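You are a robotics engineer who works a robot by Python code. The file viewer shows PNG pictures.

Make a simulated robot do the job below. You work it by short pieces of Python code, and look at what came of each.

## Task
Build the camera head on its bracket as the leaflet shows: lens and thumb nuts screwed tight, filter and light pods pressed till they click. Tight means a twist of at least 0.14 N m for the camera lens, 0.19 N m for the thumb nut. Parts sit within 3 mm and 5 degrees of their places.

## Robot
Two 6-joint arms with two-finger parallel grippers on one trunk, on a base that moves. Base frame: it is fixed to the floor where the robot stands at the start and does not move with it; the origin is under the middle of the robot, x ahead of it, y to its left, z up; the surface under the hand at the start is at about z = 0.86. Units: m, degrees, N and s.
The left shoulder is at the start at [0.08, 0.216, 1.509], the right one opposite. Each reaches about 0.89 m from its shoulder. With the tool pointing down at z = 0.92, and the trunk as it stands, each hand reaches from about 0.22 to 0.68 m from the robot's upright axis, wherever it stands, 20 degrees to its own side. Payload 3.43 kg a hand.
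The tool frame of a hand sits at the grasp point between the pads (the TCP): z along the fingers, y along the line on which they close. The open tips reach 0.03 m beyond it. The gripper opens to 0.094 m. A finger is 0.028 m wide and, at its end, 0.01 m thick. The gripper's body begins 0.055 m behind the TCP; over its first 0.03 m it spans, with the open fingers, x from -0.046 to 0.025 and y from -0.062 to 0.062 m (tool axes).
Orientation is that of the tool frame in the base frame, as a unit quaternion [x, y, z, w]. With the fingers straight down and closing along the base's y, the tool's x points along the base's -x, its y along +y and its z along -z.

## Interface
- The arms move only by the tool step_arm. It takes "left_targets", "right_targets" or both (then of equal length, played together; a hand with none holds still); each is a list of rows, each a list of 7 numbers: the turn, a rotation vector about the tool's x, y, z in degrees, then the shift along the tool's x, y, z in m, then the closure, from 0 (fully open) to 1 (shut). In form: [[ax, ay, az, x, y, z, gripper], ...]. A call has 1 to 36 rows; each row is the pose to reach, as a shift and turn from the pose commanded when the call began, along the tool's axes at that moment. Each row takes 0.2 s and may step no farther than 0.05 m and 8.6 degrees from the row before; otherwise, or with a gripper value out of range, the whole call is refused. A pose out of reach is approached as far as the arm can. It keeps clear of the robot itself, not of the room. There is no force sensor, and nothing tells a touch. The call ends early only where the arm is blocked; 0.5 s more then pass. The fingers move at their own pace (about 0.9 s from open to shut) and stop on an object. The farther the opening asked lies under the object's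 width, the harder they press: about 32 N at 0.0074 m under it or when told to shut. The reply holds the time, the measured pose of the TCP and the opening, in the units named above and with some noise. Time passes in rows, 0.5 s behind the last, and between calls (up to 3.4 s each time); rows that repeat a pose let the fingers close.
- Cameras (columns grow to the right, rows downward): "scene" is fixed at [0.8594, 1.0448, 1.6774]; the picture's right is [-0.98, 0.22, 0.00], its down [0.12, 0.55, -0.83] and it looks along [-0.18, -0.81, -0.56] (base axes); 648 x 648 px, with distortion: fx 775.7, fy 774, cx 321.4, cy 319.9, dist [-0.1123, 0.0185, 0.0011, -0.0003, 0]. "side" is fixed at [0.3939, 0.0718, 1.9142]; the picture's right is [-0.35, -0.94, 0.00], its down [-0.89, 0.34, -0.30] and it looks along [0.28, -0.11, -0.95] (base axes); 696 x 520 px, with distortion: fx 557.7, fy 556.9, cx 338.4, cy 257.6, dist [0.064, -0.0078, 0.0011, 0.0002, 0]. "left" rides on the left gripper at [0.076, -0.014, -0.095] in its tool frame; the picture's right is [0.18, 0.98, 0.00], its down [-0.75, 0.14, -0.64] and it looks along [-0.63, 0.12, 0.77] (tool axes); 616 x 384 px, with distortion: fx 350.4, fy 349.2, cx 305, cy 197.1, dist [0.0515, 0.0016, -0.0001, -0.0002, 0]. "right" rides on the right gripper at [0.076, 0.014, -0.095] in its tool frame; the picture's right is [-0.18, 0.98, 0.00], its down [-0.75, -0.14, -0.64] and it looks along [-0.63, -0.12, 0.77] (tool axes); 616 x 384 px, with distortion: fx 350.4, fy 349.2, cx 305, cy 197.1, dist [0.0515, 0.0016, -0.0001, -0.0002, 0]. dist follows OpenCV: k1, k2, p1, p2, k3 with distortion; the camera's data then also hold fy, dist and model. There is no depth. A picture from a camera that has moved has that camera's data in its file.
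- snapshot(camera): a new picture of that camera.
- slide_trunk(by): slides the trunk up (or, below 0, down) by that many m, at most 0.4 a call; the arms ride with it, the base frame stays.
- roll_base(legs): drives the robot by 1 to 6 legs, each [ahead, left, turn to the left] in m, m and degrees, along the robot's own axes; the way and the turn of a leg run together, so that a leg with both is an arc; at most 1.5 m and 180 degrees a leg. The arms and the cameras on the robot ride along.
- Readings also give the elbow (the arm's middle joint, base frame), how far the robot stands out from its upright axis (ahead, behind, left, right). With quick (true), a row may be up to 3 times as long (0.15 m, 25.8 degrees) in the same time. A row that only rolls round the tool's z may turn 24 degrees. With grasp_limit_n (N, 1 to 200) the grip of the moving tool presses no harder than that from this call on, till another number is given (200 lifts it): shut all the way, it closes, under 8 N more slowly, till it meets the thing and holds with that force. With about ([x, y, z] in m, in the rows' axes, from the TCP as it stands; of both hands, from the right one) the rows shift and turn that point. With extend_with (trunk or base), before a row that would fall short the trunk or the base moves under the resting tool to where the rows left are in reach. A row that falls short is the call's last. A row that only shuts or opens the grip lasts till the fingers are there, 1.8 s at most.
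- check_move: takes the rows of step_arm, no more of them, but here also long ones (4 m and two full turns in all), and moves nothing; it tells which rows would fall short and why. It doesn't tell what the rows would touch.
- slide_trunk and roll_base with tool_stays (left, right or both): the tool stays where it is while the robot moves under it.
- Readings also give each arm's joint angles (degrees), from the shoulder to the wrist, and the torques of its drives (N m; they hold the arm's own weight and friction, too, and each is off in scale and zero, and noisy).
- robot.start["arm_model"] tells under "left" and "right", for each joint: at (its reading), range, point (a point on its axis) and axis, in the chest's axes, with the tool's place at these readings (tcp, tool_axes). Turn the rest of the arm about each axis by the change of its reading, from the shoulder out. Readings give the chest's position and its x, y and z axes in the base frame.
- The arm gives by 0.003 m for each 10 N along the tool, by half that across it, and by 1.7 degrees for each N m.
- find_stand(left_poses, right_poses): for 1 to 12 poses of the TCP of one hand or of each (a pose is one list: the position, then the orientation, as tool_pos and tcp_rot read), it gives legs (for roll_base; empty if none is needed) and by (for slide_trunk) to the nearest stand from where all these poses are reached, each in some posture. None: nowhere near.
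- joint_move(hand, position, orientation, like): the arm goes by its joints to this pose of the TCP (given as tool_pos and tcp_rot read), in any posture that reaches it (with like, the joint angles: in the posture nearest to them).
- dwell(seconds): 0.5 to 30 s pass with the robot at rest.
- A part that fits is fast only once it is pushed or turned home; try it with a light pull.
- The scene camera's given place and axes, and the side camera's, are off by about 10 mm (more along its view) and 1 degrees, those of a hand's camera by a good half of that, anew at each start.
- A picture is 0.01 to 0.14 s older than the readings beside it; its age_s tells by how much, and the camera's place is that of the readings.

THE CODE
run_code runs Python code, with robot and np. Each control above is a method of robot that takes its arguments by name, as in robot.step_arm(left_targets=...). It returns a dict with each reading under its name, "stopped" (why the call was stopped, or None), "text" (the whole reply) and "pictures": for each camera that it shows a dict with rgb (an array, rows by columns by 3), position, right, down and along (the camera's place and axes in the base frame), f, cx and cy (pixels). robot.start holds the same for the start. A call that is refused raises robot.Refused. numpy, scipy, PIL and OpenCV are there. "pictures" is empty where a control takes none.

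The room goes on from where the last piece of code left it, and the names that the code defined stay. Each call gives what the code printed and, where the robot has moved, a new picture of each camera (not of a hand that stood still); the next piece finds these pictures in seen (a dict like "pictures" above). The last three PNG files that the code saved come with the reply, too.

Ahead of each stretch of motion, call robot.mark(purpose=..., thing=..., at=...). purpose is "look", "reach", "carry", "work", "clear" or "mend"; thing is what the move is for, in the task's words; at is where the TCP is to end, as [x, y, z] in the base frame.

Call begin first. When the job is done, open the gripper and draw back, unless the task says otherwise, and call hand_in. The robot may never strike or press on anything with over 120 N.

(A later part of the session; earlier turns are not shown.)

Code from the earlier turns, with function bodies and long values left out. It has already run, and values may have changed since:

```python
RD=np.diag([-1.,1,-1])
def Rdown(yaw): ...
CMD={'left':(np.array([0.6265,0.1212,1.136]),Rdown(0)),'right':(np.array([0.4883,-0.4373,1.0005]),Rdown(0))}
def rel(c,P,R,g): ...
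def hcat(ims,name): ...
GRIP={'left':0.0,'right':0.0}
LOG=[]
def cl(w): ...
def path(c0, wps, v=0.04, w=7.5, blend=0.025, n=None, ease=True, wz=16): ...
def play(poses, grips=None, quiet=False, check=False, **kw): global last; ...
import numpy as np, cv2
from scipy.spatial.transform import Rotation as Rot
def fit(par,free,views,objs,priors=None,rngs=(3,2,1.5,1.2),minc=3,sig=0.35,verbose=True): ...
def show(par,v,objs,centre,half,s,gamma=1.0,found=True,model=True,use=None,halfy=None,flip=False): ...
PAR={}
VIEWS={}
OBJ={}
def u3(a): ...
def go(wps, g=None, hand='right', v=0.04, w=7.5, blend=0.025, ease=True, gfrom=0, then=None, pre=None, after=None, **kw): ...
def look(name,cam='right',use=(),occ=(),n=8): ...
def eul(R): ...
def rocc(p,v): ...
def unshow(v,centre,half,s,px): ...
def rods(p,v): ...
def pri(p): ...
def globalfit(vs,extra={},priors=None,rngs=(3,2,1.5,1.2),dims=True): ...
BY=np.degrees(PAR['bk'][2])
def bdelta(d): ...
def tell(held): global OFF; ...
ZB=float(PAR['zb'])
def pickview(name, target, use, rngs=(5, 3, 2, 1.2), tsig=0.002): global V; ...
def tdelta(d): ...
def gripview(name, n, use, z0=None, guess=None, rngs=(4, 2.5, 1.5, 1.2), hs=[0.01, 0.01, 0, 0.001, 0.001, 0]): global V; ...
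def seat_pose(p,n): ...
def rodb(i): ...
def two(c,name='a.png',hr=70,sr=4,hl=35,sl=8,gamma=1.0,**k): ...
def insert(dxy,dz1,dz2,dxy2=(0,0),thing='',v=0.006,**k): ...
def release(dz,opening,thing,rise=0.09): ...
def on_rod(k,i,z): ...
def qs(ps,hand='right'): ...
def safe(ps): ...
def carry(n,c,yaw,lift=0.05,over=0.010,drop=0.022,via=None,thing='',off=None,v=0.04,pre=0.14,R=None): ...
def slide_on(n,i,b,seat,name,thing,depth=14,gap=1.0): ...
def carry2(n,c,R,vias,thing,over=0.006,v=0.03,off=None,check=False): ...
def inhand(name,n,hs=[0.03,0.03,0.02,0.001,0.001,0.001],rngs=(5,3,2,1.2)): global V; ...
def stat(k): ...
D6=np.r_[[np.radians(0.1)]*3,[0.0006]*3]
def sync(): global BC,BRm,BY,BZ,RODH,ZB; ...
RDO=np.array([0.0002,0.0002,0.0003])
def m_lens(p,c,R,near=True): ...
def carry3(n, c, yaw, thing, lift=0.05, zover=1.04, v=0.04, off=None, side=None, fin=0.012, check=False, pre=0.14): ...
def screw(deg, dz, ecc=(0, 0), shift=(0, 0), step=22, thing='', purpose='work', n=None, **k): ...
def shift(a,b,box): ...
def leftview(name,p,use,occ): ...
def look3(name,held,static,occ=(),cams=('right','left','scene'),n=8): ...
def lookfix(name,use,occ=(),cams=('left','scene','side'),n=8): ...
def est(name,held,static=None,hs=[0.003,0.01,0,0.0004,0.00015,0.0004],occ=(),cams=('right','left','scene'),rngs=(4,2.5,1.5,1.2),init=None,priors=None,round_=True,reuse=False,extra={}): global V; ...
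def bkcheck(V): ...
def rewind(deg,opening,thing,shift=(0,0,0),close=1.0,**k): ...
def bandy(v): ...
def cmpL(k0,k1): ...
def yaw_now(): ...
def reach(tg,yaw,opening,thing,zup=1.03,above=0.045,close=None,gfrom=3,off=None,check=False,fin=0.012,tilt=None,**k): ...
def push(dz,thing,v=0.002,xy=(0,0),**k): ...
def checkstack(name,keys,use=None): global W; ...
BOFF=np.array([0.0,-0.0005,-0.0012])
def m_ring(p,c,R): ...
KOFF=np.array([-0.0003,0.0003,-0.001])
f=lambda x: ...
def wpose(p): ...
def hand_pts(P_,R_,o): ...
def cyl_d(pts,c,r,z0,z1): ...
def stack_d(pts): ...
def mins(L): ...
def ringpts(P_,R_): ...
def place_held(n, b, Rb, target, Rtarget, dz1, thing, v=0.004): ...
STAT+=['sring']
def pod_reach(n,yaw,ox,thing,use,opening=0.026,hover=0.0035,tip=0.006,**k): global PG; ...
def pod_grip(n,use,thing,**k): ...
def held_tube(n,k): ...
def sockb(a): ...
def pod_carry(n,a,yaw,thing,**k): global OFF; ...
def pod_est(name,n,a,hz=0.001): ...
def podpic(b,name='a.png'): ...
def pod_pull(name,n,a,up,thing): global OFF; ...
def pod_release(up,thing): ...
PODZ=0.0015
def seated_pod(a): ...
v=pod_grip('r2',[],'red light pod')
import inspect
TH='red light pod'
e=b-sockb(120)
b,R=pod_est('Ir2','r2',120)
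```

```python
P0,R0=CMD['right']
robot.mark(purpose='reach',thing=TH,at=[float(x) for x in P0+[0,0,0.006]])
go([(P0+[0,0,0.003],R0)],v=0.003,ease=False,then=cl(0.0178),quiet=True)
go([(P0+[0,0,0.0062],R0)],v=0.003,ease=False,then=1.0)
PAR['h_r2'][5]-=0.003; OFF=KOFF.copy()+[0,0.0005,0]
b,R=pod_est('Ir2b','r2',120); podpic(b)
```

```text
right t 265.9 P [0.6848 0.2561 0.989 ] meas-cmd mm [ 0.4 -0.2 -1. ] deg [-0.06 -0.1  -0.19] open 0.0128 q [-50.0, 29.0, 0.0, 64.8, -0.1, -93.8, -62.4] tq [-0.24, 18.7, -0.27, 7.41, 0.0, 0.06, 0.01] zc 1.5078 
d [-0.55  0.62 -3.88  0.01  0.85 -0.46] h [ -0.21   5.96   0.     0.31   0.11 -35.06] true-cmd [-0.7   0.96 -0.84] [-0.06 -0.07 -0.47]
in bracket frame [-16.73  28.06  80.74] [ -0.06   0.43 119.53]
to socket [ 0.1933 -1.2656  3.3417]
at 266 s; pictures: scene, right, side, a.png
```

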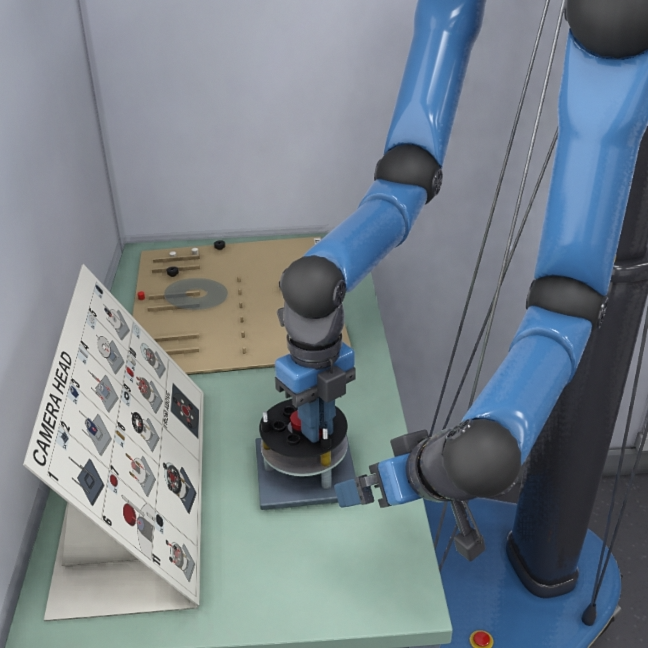

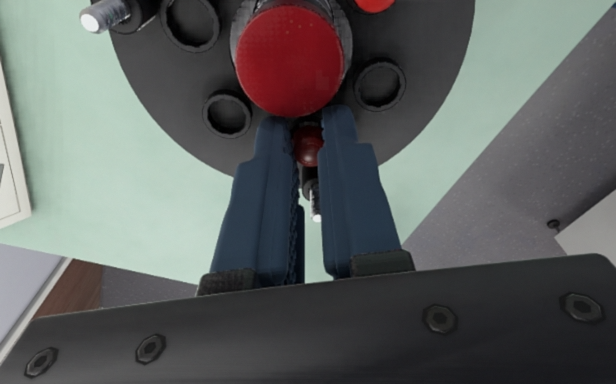

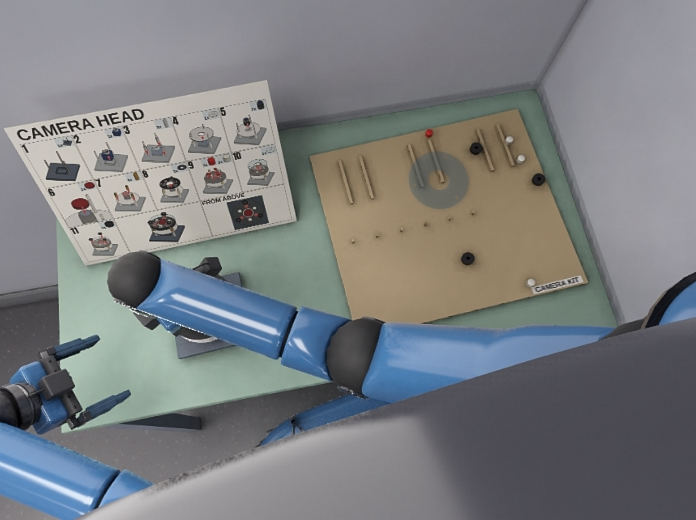

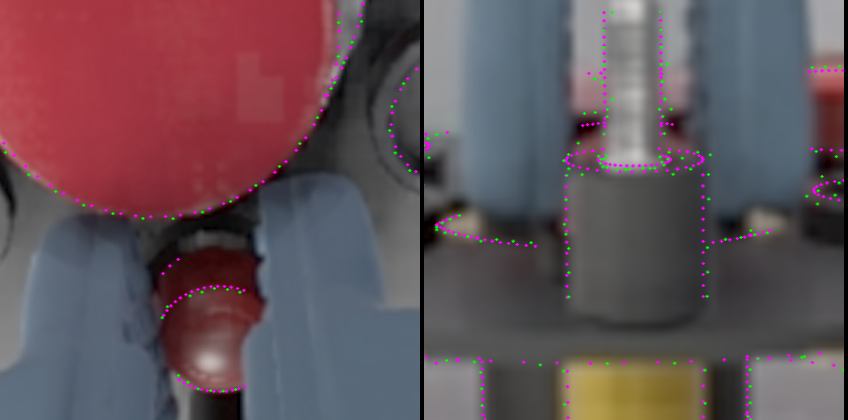

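```python
r=push(8.0,TH,v=0.003); OFF=OFF+[0,0,0.007]
b,R=pod_est('Ir2c','r2',120); podpic(b)
```

```text
right t 266.7 P [0.685  0.2562 0.9887] meas-cmd mm [ 0.6 -0.1  6.7] deg [ 0.32 -0.35 -0.29] open 0.0128 q [-49.9, 29.2, 0.0, 64.3, -0.1, -93.2, -62.5] tq [-0.4, 10.06, 0.22, 1.66, -0.01, 0.71, -0.06] zc 1.509 
d [-1.19  1.33 -2.56 -0.71  1.18 -0.05] h [ -0.45   6.47   0.    -0.19   0.14 -34.25] true-cmd [-0.58  0.94  6.95] [ 0.22 -0.26 -0.46]
in bracket frame [-16.3   27.79  81.35] [ -0.35   0.27 119.54]
to socket [ 0.6543 -1.6829  3.943 ]
at 267 s; pictures: scene, side, a.png
```

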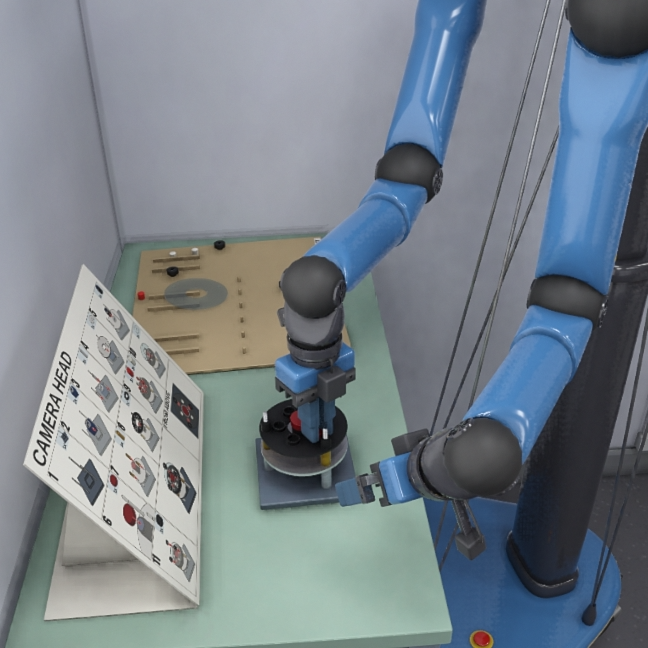

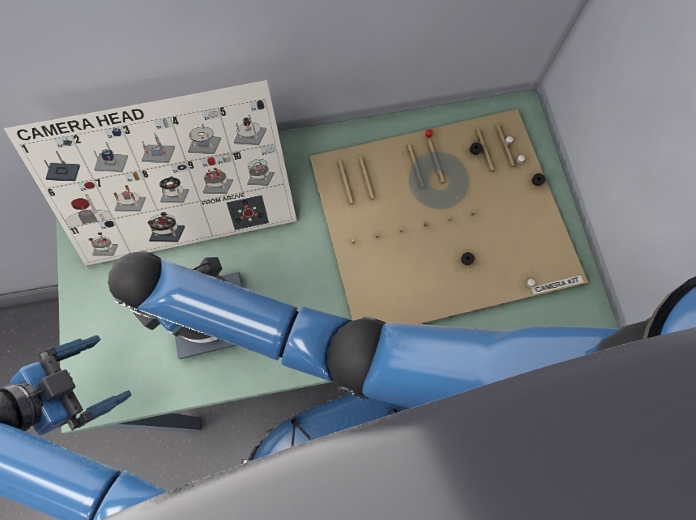

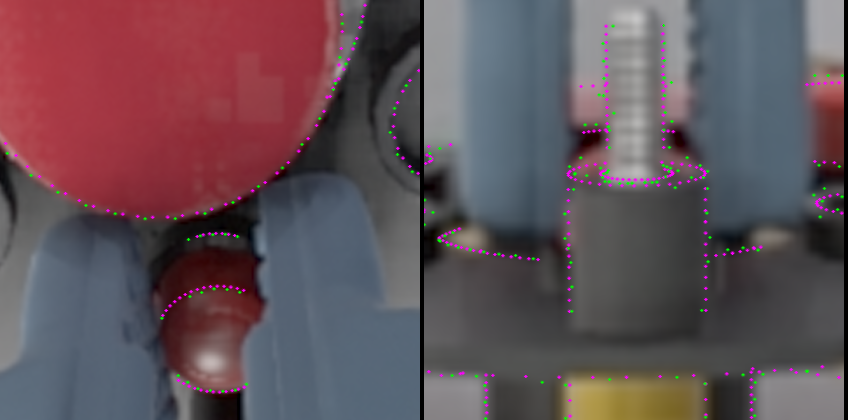

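```python
PAR['h_r2'][3]=0.0009; PAR['h_r2'][5]=-0.0362
print(pod_pull('Pr2','r2',120,10.3,TH))
```

```text
right t 267.8 P [0.6838 0.2561 0.9901] meas-cmd mm [-0.6 -0.2 -2.2] deg [ 0.13 -0.22 -0.29] open 0.0128 q [-49.9, 28.9, 0.0, 65.4, -0.1, -94.1, -62.5] tq [-0.29, 17.3, -0.71, 7.65, -0.07, -0.04, -0.15] zc 1.5082 
d [0.92 1.5  0.62 0.49 1.26 0.33] h [ -0.26   7.24   0.     0.34   0.12 -35.07] true-cmd [-0.39  0.48 -1.86] [ 0.19 -0.09 -0.24]
in bracket frame [-16.4   27.81  82.01] [ -0.17   0.27 119.76]
pod rose 4.61 socket rose 1.28 pod over socket floor 3.34 ring tilt [0.09 0.22]
(np.float64(3.335689337730301), np.float64(1.2750747950499743))
at 268 s; pictures: scene, side, a.png
```

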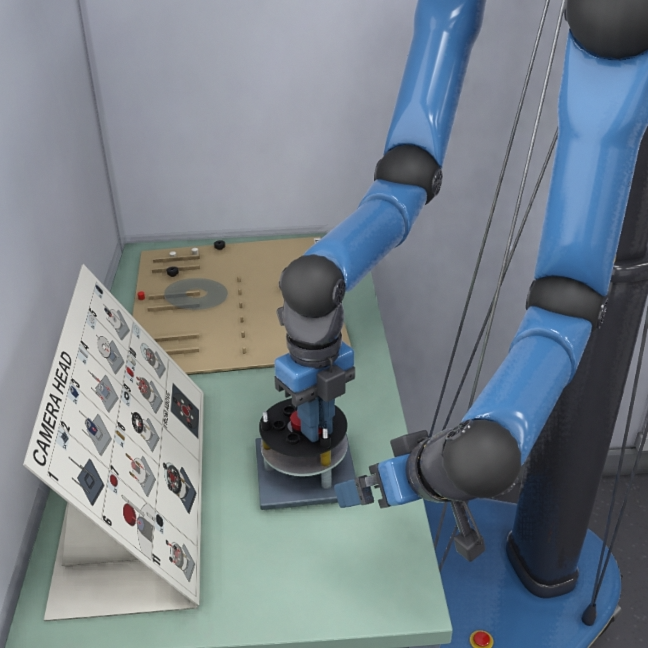

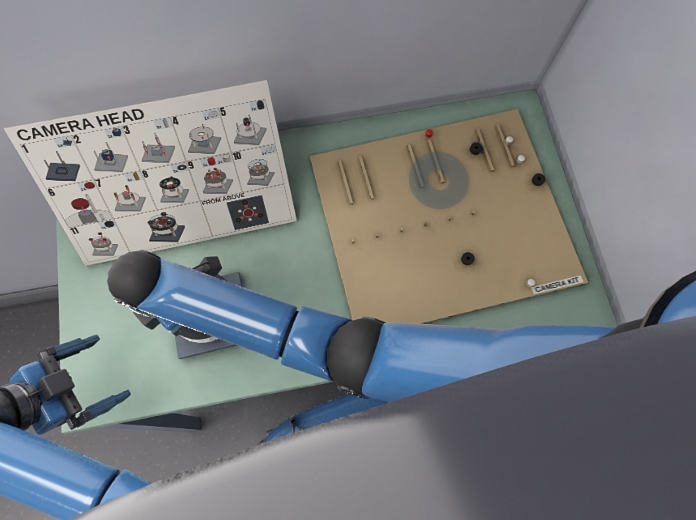

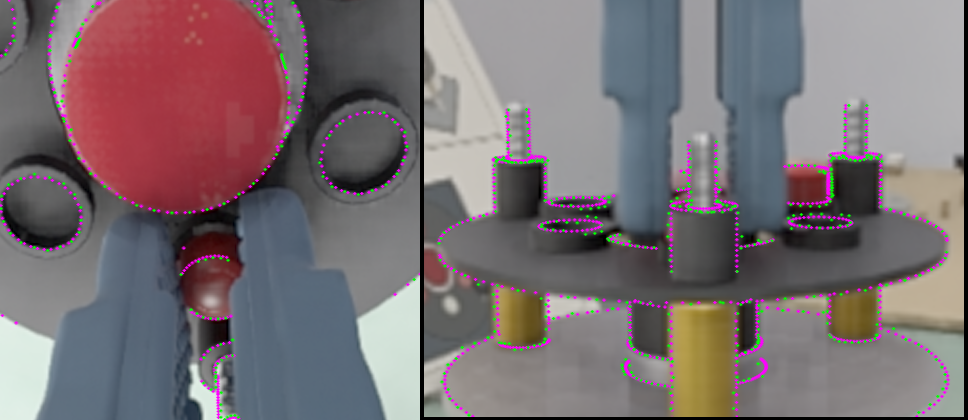

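```python
push(2.6,TH,v=0.003,quiet=True); pod_release(0,TH); seated_pod(120)
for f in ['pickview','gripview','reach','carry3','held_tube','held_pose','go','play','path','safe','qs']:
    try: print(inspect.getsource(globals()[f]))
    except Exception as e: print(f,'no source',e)
print({k:np.round(v*1000,1) for k,v in PAR.items() if k.startswith(('xy_','dim_','z_'))})
print({k:np.round(v*1000,1) for k,v in PAR.items() if k.startswith('d_P') or k.startswith('d_G')})
print(PODZ, STAT)
```

```text
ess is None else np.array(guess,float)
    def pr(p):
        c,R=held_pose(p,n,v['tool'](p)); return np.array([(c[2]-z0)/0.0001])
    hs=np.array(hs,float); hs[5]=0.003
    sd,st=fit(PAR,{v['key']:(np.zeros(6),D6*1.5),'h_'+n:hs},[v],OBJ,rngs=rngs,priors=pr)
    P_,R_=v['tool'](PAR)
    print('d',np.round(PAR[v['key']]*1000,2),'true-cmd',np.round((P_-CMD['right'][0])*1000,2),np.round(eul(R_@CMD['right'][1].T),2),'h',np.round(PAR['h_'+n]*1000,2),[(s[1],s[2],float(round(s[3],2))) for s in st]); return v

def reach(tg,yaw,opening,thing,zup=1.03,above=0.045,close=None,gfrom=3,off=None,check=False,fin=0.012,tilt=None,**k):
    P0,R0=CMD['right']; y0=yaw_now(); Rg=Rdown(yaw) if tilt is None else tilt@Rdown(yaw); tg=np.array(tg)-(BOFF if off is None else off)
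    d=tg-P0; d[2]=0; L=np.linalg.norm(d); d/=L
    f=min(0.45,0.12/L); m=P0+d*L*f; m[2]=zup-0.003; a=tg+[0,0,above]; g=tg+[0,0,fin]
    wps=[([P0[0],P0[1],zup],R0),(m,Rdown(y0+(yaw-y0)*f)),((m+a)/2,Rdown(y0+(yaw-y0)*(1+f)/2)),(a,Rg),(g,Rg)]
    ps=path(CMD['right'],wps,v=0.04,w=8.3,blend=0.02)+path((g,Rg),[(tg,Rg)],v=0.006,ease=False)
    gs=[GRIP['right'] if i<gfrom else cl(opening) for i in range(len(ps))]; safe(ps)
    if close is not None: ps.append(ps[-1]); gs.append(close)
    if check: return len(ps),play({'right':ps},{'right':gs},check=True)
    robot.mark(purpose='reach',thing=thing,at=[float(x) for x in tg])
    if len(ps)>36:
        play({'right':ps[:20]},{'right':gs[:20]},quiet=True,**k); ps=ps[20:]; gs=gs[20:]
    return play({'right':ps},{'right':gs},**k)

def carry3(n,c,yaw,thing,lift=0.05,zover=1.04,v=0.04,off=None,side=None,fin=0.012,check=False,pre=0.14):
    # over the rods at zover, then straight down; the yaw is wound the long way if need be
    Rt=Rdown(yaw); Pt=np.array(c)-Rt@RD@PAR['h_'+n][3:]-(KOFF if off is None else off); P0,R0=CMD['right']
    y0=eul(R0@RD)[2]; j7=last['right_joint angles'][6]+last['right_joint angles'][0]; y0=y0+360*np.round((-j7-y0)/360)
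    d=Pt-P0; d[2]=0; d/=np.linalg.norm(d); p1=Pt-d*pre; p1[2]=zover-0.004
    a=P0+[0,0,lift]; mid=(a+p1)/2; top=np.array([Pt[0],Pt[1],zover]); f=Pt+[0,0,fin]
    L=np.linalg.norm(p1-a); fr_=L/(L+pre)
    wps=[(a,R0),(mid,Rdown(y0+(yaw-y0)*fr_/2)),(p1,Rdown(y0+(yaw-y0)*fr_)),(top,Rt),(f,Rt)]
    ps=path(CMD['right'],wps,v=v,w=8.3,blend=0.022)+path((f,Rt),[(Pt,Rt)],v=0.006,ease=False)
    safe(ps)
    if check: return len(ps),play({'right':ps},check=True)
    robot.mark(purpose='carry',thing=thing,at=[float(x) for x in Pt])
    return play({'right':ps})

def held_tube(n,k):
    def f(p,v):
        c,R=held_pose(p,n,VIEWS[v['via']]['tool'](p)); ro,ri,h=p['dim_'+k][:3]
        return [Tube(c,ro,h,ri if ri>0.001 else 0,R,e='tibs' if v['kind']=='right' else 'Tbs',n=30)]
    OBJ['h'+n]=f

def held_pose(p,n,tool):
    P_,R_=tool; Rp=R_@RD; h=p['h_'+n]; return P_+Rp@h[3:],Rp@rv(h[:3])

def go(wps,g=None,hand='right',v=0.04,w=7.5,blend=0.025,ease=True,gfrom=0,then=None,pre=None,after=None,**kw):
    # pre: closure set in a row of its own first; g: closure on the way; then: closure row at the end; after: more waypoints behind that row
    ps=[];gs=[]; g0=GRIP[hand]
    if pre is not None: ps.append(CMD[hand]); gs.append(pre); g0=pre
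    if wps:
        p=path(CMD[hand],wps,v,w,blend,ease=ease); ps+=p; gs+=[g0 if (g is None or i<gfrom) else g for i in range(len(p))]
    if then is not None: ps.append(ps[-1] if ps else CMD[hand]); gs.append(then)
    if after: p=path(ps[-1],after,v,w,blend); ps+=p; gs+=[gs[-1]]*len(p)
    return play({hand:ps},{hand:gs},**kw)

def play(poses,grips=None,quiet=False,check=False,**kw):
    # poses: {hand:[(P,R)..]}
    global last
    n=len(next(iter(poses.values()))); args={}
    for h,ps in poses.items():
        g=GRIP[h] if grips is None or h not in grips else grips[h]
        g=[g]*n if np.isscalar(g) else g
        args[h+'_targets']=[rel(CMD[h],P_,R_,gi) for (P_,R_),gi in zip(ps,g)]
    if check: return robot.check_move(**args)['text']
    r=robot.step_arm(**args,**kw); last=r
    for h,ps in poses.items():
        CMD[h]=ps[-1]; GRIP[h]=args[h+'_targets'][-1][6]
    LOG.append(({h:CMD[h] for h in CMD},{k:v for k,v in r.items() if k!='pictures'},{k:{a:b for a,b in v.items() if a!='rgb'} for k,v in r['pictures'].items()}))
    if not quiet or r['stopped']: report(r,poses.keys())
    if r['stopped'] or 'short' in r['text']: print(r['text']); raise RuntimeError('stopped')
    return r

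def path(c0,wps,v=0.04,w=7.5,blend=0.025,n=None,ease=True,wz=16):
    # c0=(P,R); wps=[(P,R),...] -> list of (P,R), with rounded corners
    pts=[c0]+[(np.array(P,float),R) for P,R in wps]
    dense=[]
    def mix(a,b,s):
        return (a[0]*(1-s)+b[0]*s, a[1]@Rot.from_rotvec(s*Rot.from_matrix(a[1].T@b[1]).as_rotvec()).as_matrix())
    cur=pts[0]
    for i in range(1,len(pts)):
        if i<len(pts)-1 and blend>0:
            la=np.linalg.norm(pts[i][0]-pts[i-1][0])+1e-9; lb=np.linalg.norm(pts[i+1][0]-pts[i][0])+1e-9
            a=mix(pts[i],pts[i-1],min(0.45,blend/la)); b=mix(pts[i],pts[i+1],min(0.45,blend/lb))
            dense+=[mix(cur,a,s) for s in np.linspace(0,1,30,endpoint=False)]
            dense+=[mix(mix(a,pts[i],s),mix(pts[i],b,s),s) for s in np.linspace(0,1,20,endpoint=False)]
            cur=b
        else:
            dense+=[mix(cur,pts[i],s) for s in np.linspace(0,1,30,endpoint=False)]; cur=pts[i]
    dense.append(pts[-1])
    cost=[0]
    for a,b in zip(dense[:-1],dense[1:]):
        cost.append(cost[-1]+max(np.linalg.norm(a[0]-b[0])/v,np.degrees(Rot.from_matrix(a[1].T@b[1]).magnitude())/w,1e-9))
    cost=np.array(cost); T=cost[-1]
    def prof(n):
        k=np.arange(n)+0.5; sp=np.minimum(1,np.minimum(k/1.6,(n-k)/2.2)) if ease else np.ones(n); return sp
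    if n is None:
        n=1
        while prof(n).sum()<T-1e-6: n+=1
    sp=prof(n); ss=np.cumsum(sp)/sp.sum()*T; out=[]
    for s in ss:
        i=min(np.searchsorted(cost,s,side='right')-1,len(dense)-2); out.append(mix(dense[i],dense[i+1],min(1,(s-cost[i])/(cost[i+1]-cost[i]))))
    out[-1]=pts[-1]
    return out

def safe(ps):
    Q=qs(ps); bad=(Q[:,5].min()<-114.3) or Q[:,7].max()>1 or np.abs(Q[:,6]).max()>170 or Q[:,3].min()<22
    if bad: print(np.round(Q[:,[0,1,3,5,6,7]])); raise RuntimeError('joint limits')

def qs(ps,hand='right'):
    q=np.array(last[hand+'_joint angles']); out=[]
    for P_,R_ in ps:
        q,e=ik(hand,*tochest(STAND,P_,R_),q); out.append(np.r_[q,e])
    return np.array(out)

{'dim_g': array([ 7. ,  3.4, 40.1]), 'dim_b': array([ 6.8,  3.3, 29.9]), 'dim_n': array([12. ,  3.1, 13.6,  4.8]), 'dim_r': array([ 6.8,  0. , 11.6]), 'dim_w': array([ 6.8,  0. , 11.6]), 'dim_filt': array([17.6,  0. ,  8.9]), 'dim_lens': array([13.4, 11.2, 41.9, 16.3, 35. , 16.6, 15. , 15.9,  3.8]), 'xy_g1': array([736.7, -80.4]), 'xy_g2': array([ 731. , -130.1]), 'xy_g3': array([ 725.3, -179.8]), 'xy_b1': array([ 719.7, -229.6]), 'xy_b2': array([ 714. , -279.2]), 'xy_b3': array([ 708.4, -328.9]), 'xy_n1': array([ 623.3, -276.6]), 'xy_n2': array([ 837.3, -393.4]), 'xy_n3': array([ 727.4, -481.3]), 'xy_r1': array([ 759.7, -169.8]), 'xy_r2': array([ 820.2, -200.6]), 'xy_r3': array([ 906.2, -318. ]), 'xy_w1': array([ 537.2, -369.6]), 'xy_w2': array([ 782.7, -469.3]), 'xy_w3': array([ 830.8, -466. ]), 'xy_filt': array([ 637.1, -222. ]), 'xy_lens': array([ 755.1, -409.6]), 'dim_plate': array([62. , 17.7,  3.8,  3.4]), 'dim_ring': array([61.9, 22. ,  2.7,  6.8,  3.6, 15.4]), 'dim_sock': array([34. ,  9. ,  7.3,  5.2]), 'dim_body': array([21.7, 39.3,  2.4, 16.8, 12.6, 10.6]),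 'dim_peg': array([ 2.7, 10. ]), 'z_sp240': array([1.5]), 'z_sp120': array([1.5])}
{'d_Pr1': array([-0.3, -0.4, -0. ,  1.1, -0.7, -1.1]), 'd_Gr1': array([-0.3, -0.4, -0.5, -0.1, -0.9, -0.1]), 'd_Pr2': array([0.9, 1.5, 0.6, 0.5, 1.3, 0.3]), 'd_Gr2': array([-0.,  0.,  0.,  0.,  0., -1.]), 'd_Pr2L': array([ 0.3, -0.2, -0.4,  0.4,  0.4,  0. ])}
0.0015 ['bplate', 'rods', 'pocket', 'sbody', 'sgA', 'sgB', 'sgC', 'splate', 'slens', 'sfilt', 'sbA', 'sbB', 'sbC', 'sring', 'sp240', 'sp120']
at 269 s; pictures: scene, right, side
```

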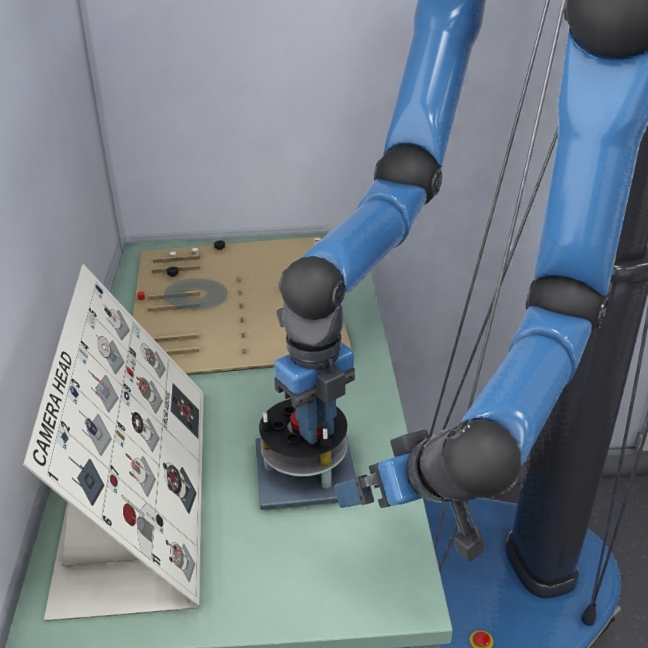

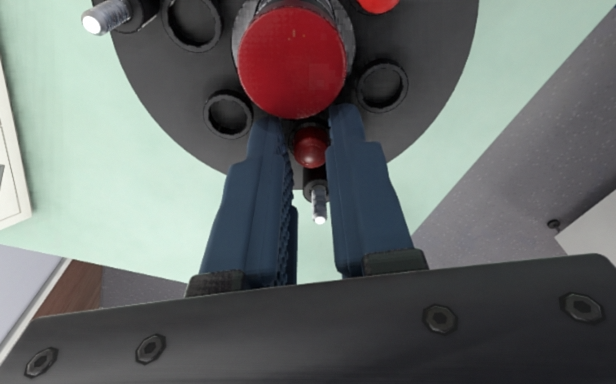

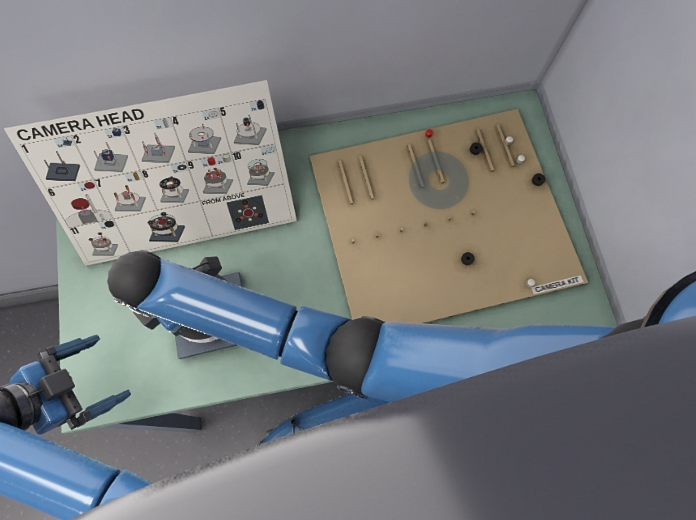

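```python
TH='white light pod'
tg=np.array([*PAR['xy_w1'],ZB+0.03+0.0065+0.0035])-0.0025*u3(np.radians(BYd if 'BYd' in globals() else -7.38))
print(BY, yaw_now())
print(reach(tg,-7.38,0.026,TH,check=True))
```

```text
-7.381042151750686 112.61895784824931
(22, 'every row is in reach')
at 269 s; pictures: scene, side
```

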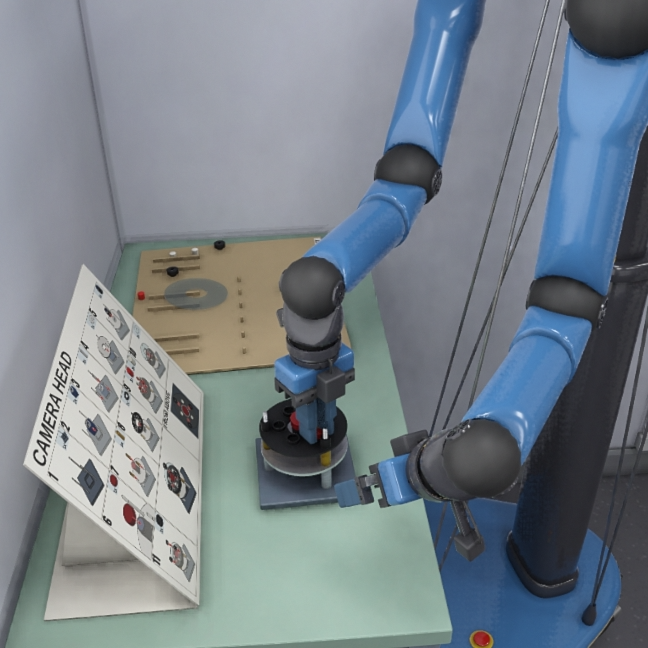

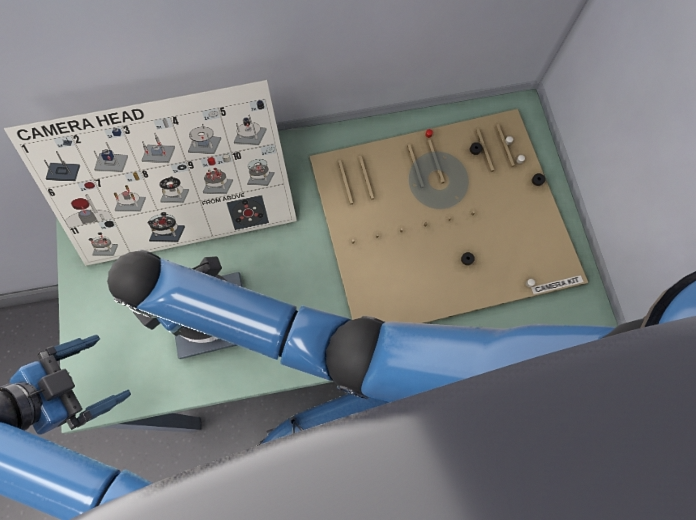

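```python
v=pod_reach('w1',BY,2.5,TH,[],tip=0.0062)
cv2.imwrite('a.png',show(PAR,v,OBJ,np.array([*PAR['xy_w1'],ZB+0.006]),40,6,0.6)[:,:,::-1]) if False else hcat([show(PAR,v,OBJ,np.array([*PAR['xy_w1'],ZB+0.006]),50,5,0.6)],'a.png')
```

```text
right t 273.2 P [ 0.552  -0.2896  0.9646] meas-cmd mm [17.3 79.1 55.5] deg [-0.01 -0.23 15.18] open 0.0258 q [34.3, -16.5, 0.0, 116.7, 0.1, -100.0, -42.2] tq [-1.65, 3.29, -0.08, 7.07, -0.11, 0.13, 0.0] zc 1.5083 
time_s: 273.2
left_tool_pos: [0.6318, 0.4071, 0.9987]
left_tcp_rot: [0.601, 0.709, -0.184, 0.319]
left_opening: 0.0939
left_joint angles: [46.8, -1.1, 0.0, 98.3, 41.7, -113.5, -115.7]
left_joint torques: [0.8, 10.6, -1.03, 5.61, 0.8, -0.08, -0.22]
left_elbow: [0.3624, 0.305, 1.1457]
right_tool_pos: [0.552, -0.2896, 0.9646]
right_tcp_rot: [-0.068, 0.998, 0.0, 0.002]
right_opening: 0.0258
right_joint angles: [34.3, -16.5, 0.0, 116.7, 0.1, -100.0, -42.2]
right_joint torques: [-1.65, 3.29, -0.08, 7.07, -0.11, 0.13, 0.0]
right_elbow: [0.2895, -0.109, 1.1502]
right hand out of reach, approached as far as the arm can: row 17 (row 17: the arm would meet the robot's body; short by 0.036 m and 7.0 degrees)
right joints allow a turn about the tool's z of: [0.0, -130.0]
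trunk travel left (down, up): [-0.84, 0.0]
robot x, y, heading: [0.2617, 0.0701, 0.0]
stands out: [0.431, 0.41, 0.537, 0.41]
chest position: [0.2636, 0.0675, 1.5083]
chest axes: [[1.0, 0.0001, -0.0001], [-0.0001, 1.0, -0.0002], [0.0001, 0.0002, 1.0]]
Traceback (most recent call last):
  File "code94", line 1, in <module>
    v=pod_reach('w1',BY,2.5,TH,[],tip=0.0062)
  File "code79", line 7, in pod_reach
    reach(tg,yaw,opening,thing,**k)
    ~~~~~^^^^^^^^^^^^^^^^^^^^^^^^^^
  File "code58", line 17, in reach
    return play({'right':ps},{'right':gs},**k)
  File "code15", line 54, in play
    if r['stopped'] or 'short' in r['text']: print(r['text']); raise RuntimeError('stopped')
                                                               ^^^^^^^^^^^^^^^^^^^^^^^^^^^^^
RuntimeError: stopped
at 273 s; pictures: scene, right, side
```

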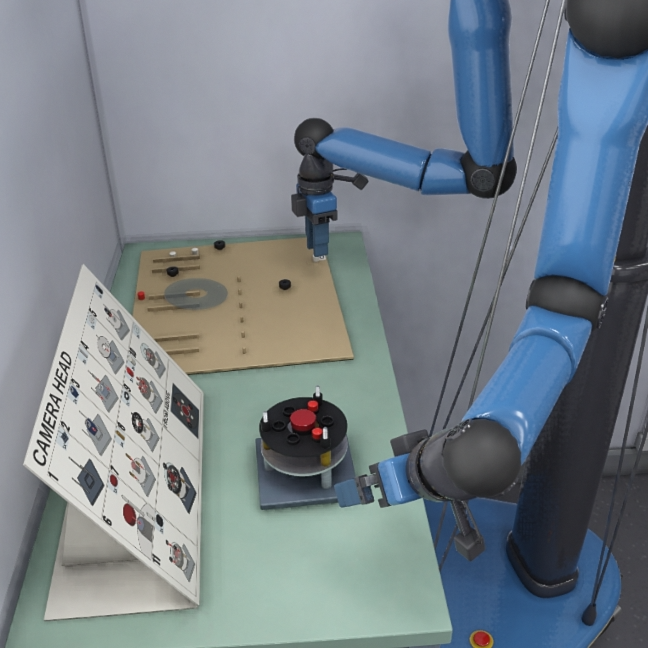

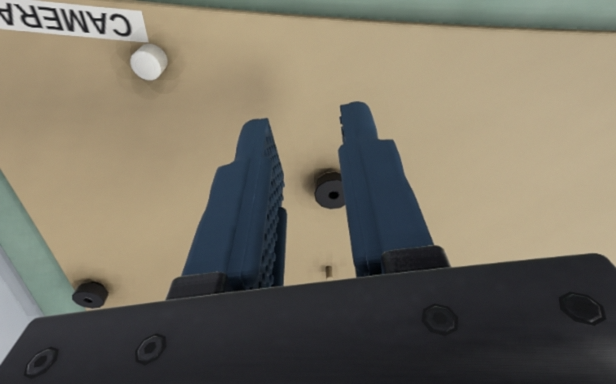

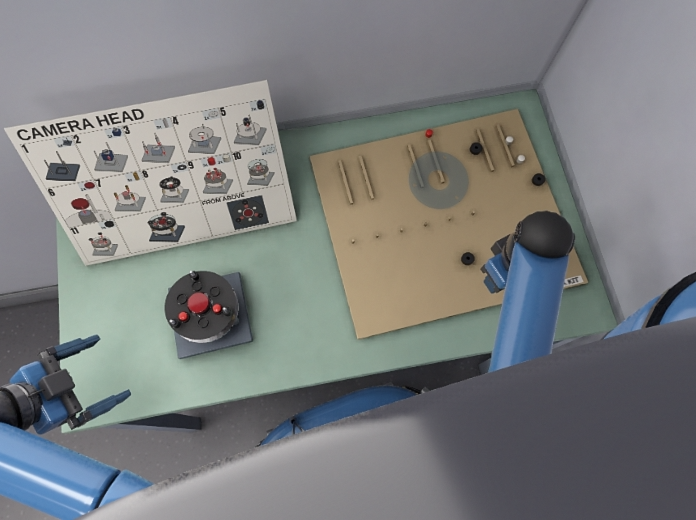

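```python
Pc=LOG[-2][0]['right']; print(Pc[0])
# rebuild the rows of the last call
cm=CMD['right']; CMD['right']=Pc
tg=np.array([*PAR['xy_w1'],ZB+0.03+0.0062+0.0035])-0.0025*u3(np.radians(BY))-BOFF
P0,R0=Pc; y0=yaw_now(); yaw=BY; Rg=Rdown(yaw); d=tg-P0; d[2]=0; L=np.linalg.norm(d); d/=L
f=min(0.45,0.12/L); m=P0+d*L*f; m[2]=1.027; a=tg+[0,0,0.045]; g=tg+[0,0,0.012]
wps=[([P0[0],P0[1],1.03],R0),(m,Rdown(y0+(yaw-y0)*f)),((m+a)/2,Rdown(y0+(yaw-y0)*(1+f)/2)),(a,Rg),(g,Rg)]
ps=path(Pc,wps,v=0.04,w=8.3,blend=0.02)+path((g,Rg),[(tg,Rg)],v=0.006,ease=False)
Q=qs(ps)
for i,(p,q) in enumerate(zip(ps,Q)):
    if i>=12: print(i+1,np.round(p[0],4),round(eul(p[1]@RD)[2],2),np.round(q,1))
CMD['right']=cm
print(last['right_tool_pos'],eul(Rot.from_quat(last['right_tcp_rot']).as_matrix()@RD))
for l in LOG[-40:]:
    pass
print(robot.start['arm_model']['right'])
```

```text
[0.6844 0.2563 0.9897]
13 [ 0.5815 -0.1733  0.9821] 30.14 [   6.2  -18.4    0.   121.1    0.  -102.8  -36.4    0. ]
14 [ 0.5725 -0.2109  0.9767] 22.93 [  15.5  -18.7    0.   120.4    0.  -101.7  -38.5    0. ]
15 [ 0.5635 -0.2484  0.9713] 15.72 [  24.7  -18.1    0.   118.9    0.  -100.9  -40.5    0. ]
16 [ 0.5545 -0.286   0.966 ] 8.5 [  33.4  -16.4    0.   116.7    0.  -100.3  -41.9    0. ]
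17 [ 0.5455 -0.3236  0.9606] 1.29 [ 41.2 -14.    0.  113.7  -0.  -99.8 -42.5   0. ]
18 [ 0.5366 -0.3607  0.9534] -5.83 [ 47.9 -10.9   0.  109.8  -0.  -98.9 -42.1   0. ]
19 [ 0.5347 -0.3687  0.93  ] -7.38 [ 49.3 -10.1   0.  104.9  -0.  -94.8 -41.9   0. ]
20 [ 0.5347 -0.3687  0.9211] -7.38 [ 49.3 -10.1   0.  103.2  -0.  -93.2 -41.9   0. ]
21 [ 0.5347 -0.3687  0.9151] -7.38 [ 49.3 -10.    0.  102.1  -0.  -92.1 -41.9   0. ]
22 [ 0.5347 -0.3687  0.9091] -7.38 [ 49.3  -9.9   0.  100.9  -0.  -91.  -41.9   0. ]
[0.552, -0.2896, 0.9646] [-0.0156 -0.2286  7.7958]
{'at': [28.49, 17.79, 0.0, 84.28, 0.0, -102.06, -28.49], 'range': [[-107.0, 107.0], [-66.0, 124.0], [0.0, 0.0], [2.0, 147.0], [-164.0, 164.0], [-115.0, 115.0], [-172.0, 172.0]], 'point': [[0.0796, -0.2155, 0.1021], [0.0796, -0.2155, 0.0002], [0.1088, -0.2314, -0.1033], [0.208, -0.2852, -0.3335], [0.3021, -0.3363, -0.3484], [0.4877, -0.437, -0.3032], [0.4877, -0.437, -0.3732]], 'axis': [[0.0003, -0.0001, -1.0], [-0.477, -0.8789, -0.0001], [0.0, 0.0, 0.0], [-0.477, -0.8789, -0.0001], [0.8594, -0.4665, 0.2093], [-0.477, -0.8789, 0.0], [0.0003, -0.0002, -1.0]], 'slides': [False, False, False, False, False, False, False], 'tcp': [0.4878, -0.437, -0.5082], 'tool_axes': [[-1.0, 0.0001, -0.0003], [0.0001, 1.0, -0.0002], [0.0003, -0.0002, -1.0]]}
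at 273 s; pictures: none, as the robot has not moved
```

```python
f_=0.1
CMD['right']=(ps[15][0]*(1-f_)+ps[16][0]*f_+np.array([0,0,0]),Rdown(7.8))
print(CMD['right'][0]-np.array(last['right_tool_pos']))
SH=np.array([0.3436,-0.1480])
def okp(P,yaw):
    t=robot.check_move(right_targets=[rel(CMD['right'],np.array(P),Rdown(yaw),GRIP['right'])])['text']; return t
for ang in (-35,-42,-49,-55):
  for z in (0.905,0.96):
    res=[]
    for r_ in (0.24,0.25,0.26,0.27,0.28,0.29,0.30):
        P=[*(SH+r_*u3(np.radians(ang))[:2]),z]; t=okp(P,-5); res.append('ok' if t.startswith('every') else 'X')
    print(ang,z,res)
print(okp([0.53,-0.30,0.93],0))
```

```text
[ 0.0016 -0.0001  0.0008]
-35 0.905 ['X', 'X', 'ok', 'ok', 'ok', 'ok', 'ok']
-35 0.96 ['X', 'X', 'ok', 'ok', 'ok', 'ok', 'ok']
-42 0.905 ['X', 'X', 'X', 'X', 'ok', 'ok', 'ok']
-42 0.96 ['X', 'X', 'X', 'X', 'ok', 'ok', 'ok']
-49 0.905 ['X', 'X', 'X', 'X', 'X', 'X', 'ok']
-49 0.96 ['X', 'X', 'X', 'X', 'X', 'X', 'ok']
-55 0.905 ['X', 'X', 'X', 'X', 'X', 'X', 'X']
-55 0.96 ['X', 'X', 'X', 'X', 'X', 'X', 'X']
right hand would fall short: row 1 (row 1: the arm would meet the robot's body; short by 0.043 m and 8.0 degrees; no clear posture reaches the last pose from here; it does with the base 0.0 m ahead and 0.1 to the left; it does with the tool turned by [-11.0, 11.0, 0.0] degrees about the base axes; with extend_with the robot looks for a place from which the rows are in reach)
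at 273 s; pictures: scene, side
```

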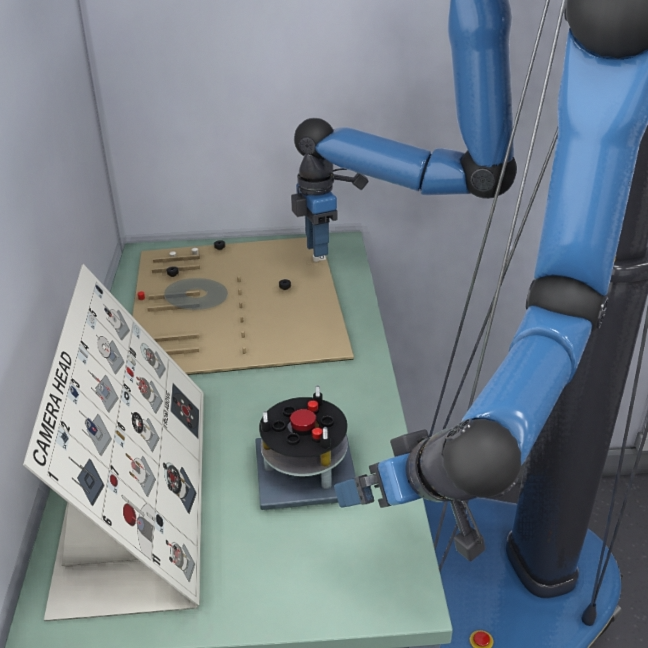

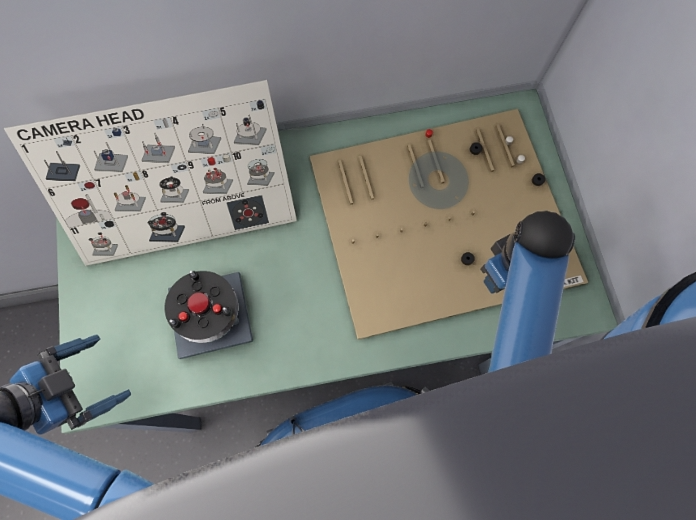

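```python
def okw(wps):
    t=robot.check_move(right_targets=[rel(CMD['right'],np.array(P),Rdown(y),GRIP['right']) for P,y in wps])['text']; return t
pol=lambda ang,r_,z:[*(SH+r_*u3(np.radians(ang))[:2]),z]
for yw in (-7,40,-50):
  for ang in (-42,-49,-55):
    res=[]
    for r_ in (0.25,0.26,0.27,0.28,0.29,0.30):
        t=okw([(pol(-35,0.33,0.96),yw),(pol(ang,0.33,0.96),yw),(pol(ang,r_,0.905),yw)]); res.append('ok' if t.startswith('every') else 'X')
    print(yw,ang,res)
d=tg[:2]-SH; print(np.hypot(*d),np.degrees(np.arctan2(d[1],d[0])))
```

```text
-7 -42 ['X', 'X', 'ok', 'ok', 'ok', 'ok']
-7 -49 ['X', 'X', 'ok', 'ok', 'ok', 'ok']
-7 -55 ['X', 'X', 'X', 'ok', 'ok', 'ok']
40 -42 ['X', 'X', 'ok', 'ok', 'ok', 'ok']
40 -49 ['X', 'X', 'ok', 'ok', 'ok', 'ok']
40 -55 ['X', 'X', 'X', 'ok', 'ok', 'ok']
-50 -42 ['X', 'X', 'ok', 'ok', 'ok', 'ok']
-50 -49 ['X', 'X', 'ok', 'ok', 'ok', 'ok']
-50 -55 ['X', 'X', 'X', 'ok', 'ok', 'ok']
0.2919634981144169 -49.11476206886575
at 273 s; pictures: scene, side
```

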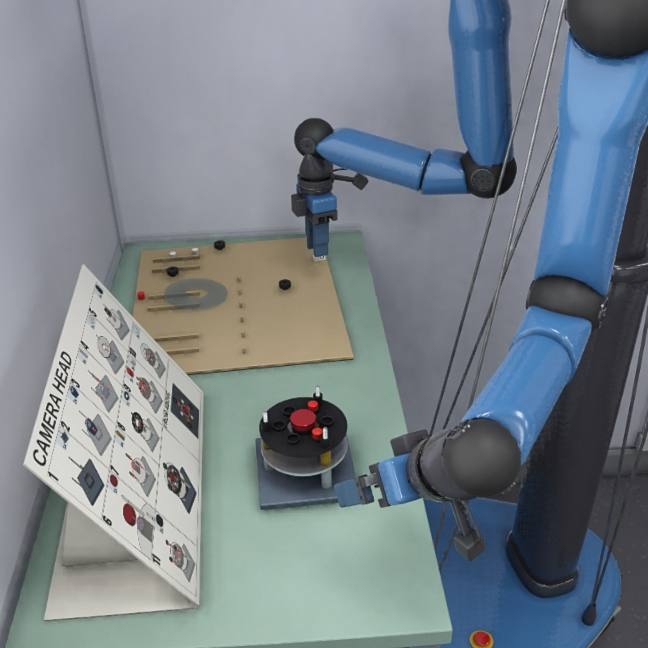

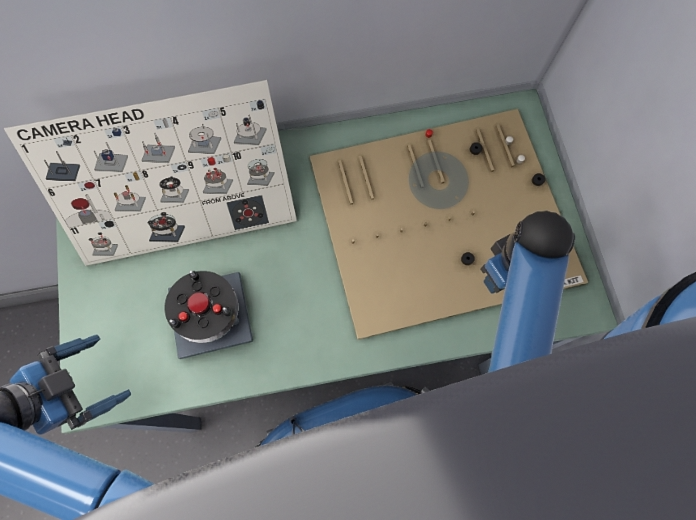

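```python
Rg=Rdown(BY); g=tg+[0,0,0.012]
ps=path(CMD['right'],[(pol(-38,0.292,0.955),Rdown(1.0)),(tg+[0,0,0.035],Rg),(g,Rg)],v=0.03,w=8.0,blend=0.02)+path((g,Rg),[(tg,Rg)],v=0.006,ease=False)
print(len(ps),play({'right':ps},check=True))
robot.mark(purpose='reach',thing=TH,at=[float(x) for x in tg])
play({'right':ps})
def pod_look(n,ox,tip,use):
    global PG
    PG=dict(ox=ox,tip=tip)
    v=pickview('P'+n+'_',n,[n]+use); P_,R_=v['tool'](PAR)
    PG['e']=(np.array([*PAR['xy_'+n],ZB])-P_)@(R_@RD)*1000-[ox,0,-30-tip*1000]; print('to go',PG['e']); return v
v=pod_look('w1',2.5,0.0062,[])
hcat([show(PAR,v,OBJ,np.array([*PAR['xy_w1'],ZB+0.006]),50,5,0.6)],'a.png')
```

```text
8 every row is in reach
right t 275.0 P [ 0.5356 -0.368   0.9084] meas-cmd mm [ 0.9  0.7 -0.7] deg [ 0.22 -0.13  0.27] open 0.0258 q [49.1, -10.0, 0.0, 100.9, 0.2, -91.0, -41.9] tq [-1.19, 5.85, -0.35, 7.18, 0.03, 0.0, 0.0] zc 1.5083 
d [-0.07 -0.26 -0.    0.02 -0.12 -2.28] true-cmd [ 0.19  0.84 -2.89] [ 0.2  -0.17  0.22] target [ 0.5371 -0.369 ] in hand [  2.22  -0.92 -38.01]
[('w1', 39, np.float64(0.16))]
to go [-0.2822 -0.9199 -1.8145]
at 275 s; pictures: scene, right, side, a.png
```

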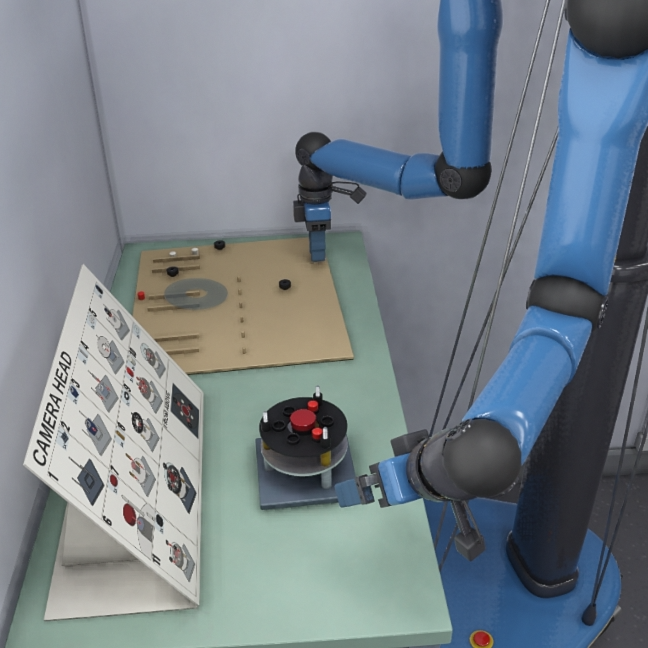

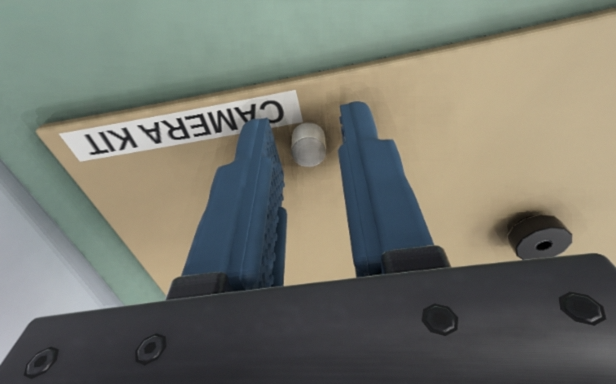

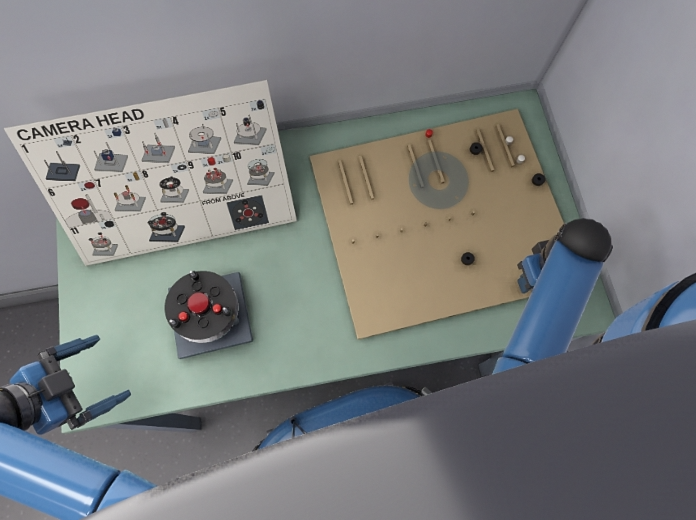

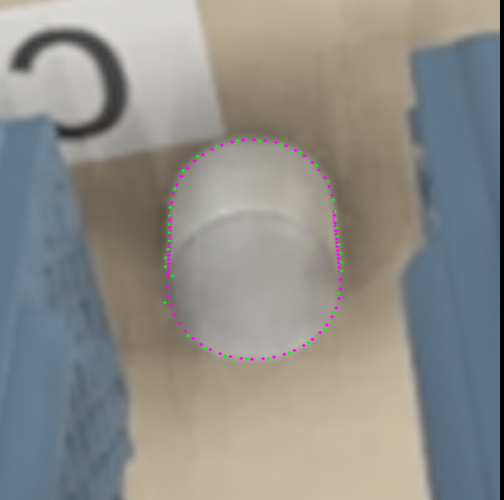

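```python
print(list(OBJ.keys()))
v=look('Pw1b',use=['w1','n1']); P_,R_=v['meas']
sd,st=fit(PAR,{v['key']:(np.zeros(6),D6*2.5),'xy_w1':0.002,'xy_n1':0.002},[v],OBJ,rngs=(5,3,2,1.2))
P_,R_=v['tool'](PAR); print(np.round(PAR[v['key']]*1000,2),sd,st); print(PAR['xy_n1'],(np.array([*PAR['xy_w1'],ZB])-P_)@(R_@RD)*1000)
hcat([show(PAR,v,OBJ,np.array([*PAR['xy_w1'],ZB+0.006]),50,5,0.6),show(PAR,v,OBJ,np.array([*PAR['xy_n1'],ZB+0.006]),50,5,0.6)],'a.png')
print(D6,RDO)
for k in VIEWS:
    if VIEWS[k].get('kind')=='right' and 'key' in VIEWS[k] and VIEWS[k]['key'] in PAR and k[0] in 'PG': print(k,np.round(VIEWS[k]['meas'][0],3),np.round(PAR[VIEWS[k]['key']][3:]*1000,1))
```

```text
['focc', 'fing', 'bplate', 'rods', 'g1', 'g2', 'g3', 'b1', 'b2', 'b3', 'n1', 'n2', 'n3', 'r1', 'r2', 'r3', 'w1', 'w2', 'w3', 'filt', 'lens', 'plate', 'ring', 'body', 'pocket', 'hbody', 'rocc', 'hg1', 'sbody', 'hg2', 'sgA', 'sgB', 'sgC', 'hg3', 'hplate', 'splate', 'hlens', 'slens', 'hfilt', 'sfilt', 'hb1', 'sbA', 'sbB', 'sbC', 'hb2', 'hb3', 'hring', 'wring', 'sring', 'pegs', 'hr1', 'floor', 'sp240', 'hr2', 'sp120']
[ 2.61 -1.76 -0.23  0.51  0.18 -2.62] {'d_Pw1b': array([0.0035, 0.0036, 0.0042, 0.001 , 0.001 , 0.0004]), 'xy_w1': array([0.001, 0.001]), 'xy_n1': array([0.0011, 0.0011])} [('Pw1b', 'w1', 39, np.float64(0.13210542498060812)), ('Pw1b', 'n1', 56, np.float64(0.15508251671149118))]
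[ 0.6221 -0.2773] [  2.0109  -0.8979 -37.6737]
[0.0017 0.0017 0.0017 0.0006 0.0006 0.0006] [0.0002 0.0002 0.0003]
Pr1 [ 0.758 -0.168  0.908] [ 1.1 -0.7 -1.1]
Gr1 [ 0.76  -0.167  0.905] [-0.1 -0.9 -0.1]
Pr2 [0.684 0.256 0.99 ] [0.5 1.3 0.3]
Gr2 [ 0.821 -0.202  0.903] [ 0.  0. -1.]
Pw1_ [ 0.535 -0.368  0.908] [ 0.  -0.1 -2.3]
Pw1b [ 0.535 -0.368  0.908] [ 0.5  0.2 -2.6]
at 275 s; pictures: a.png
```

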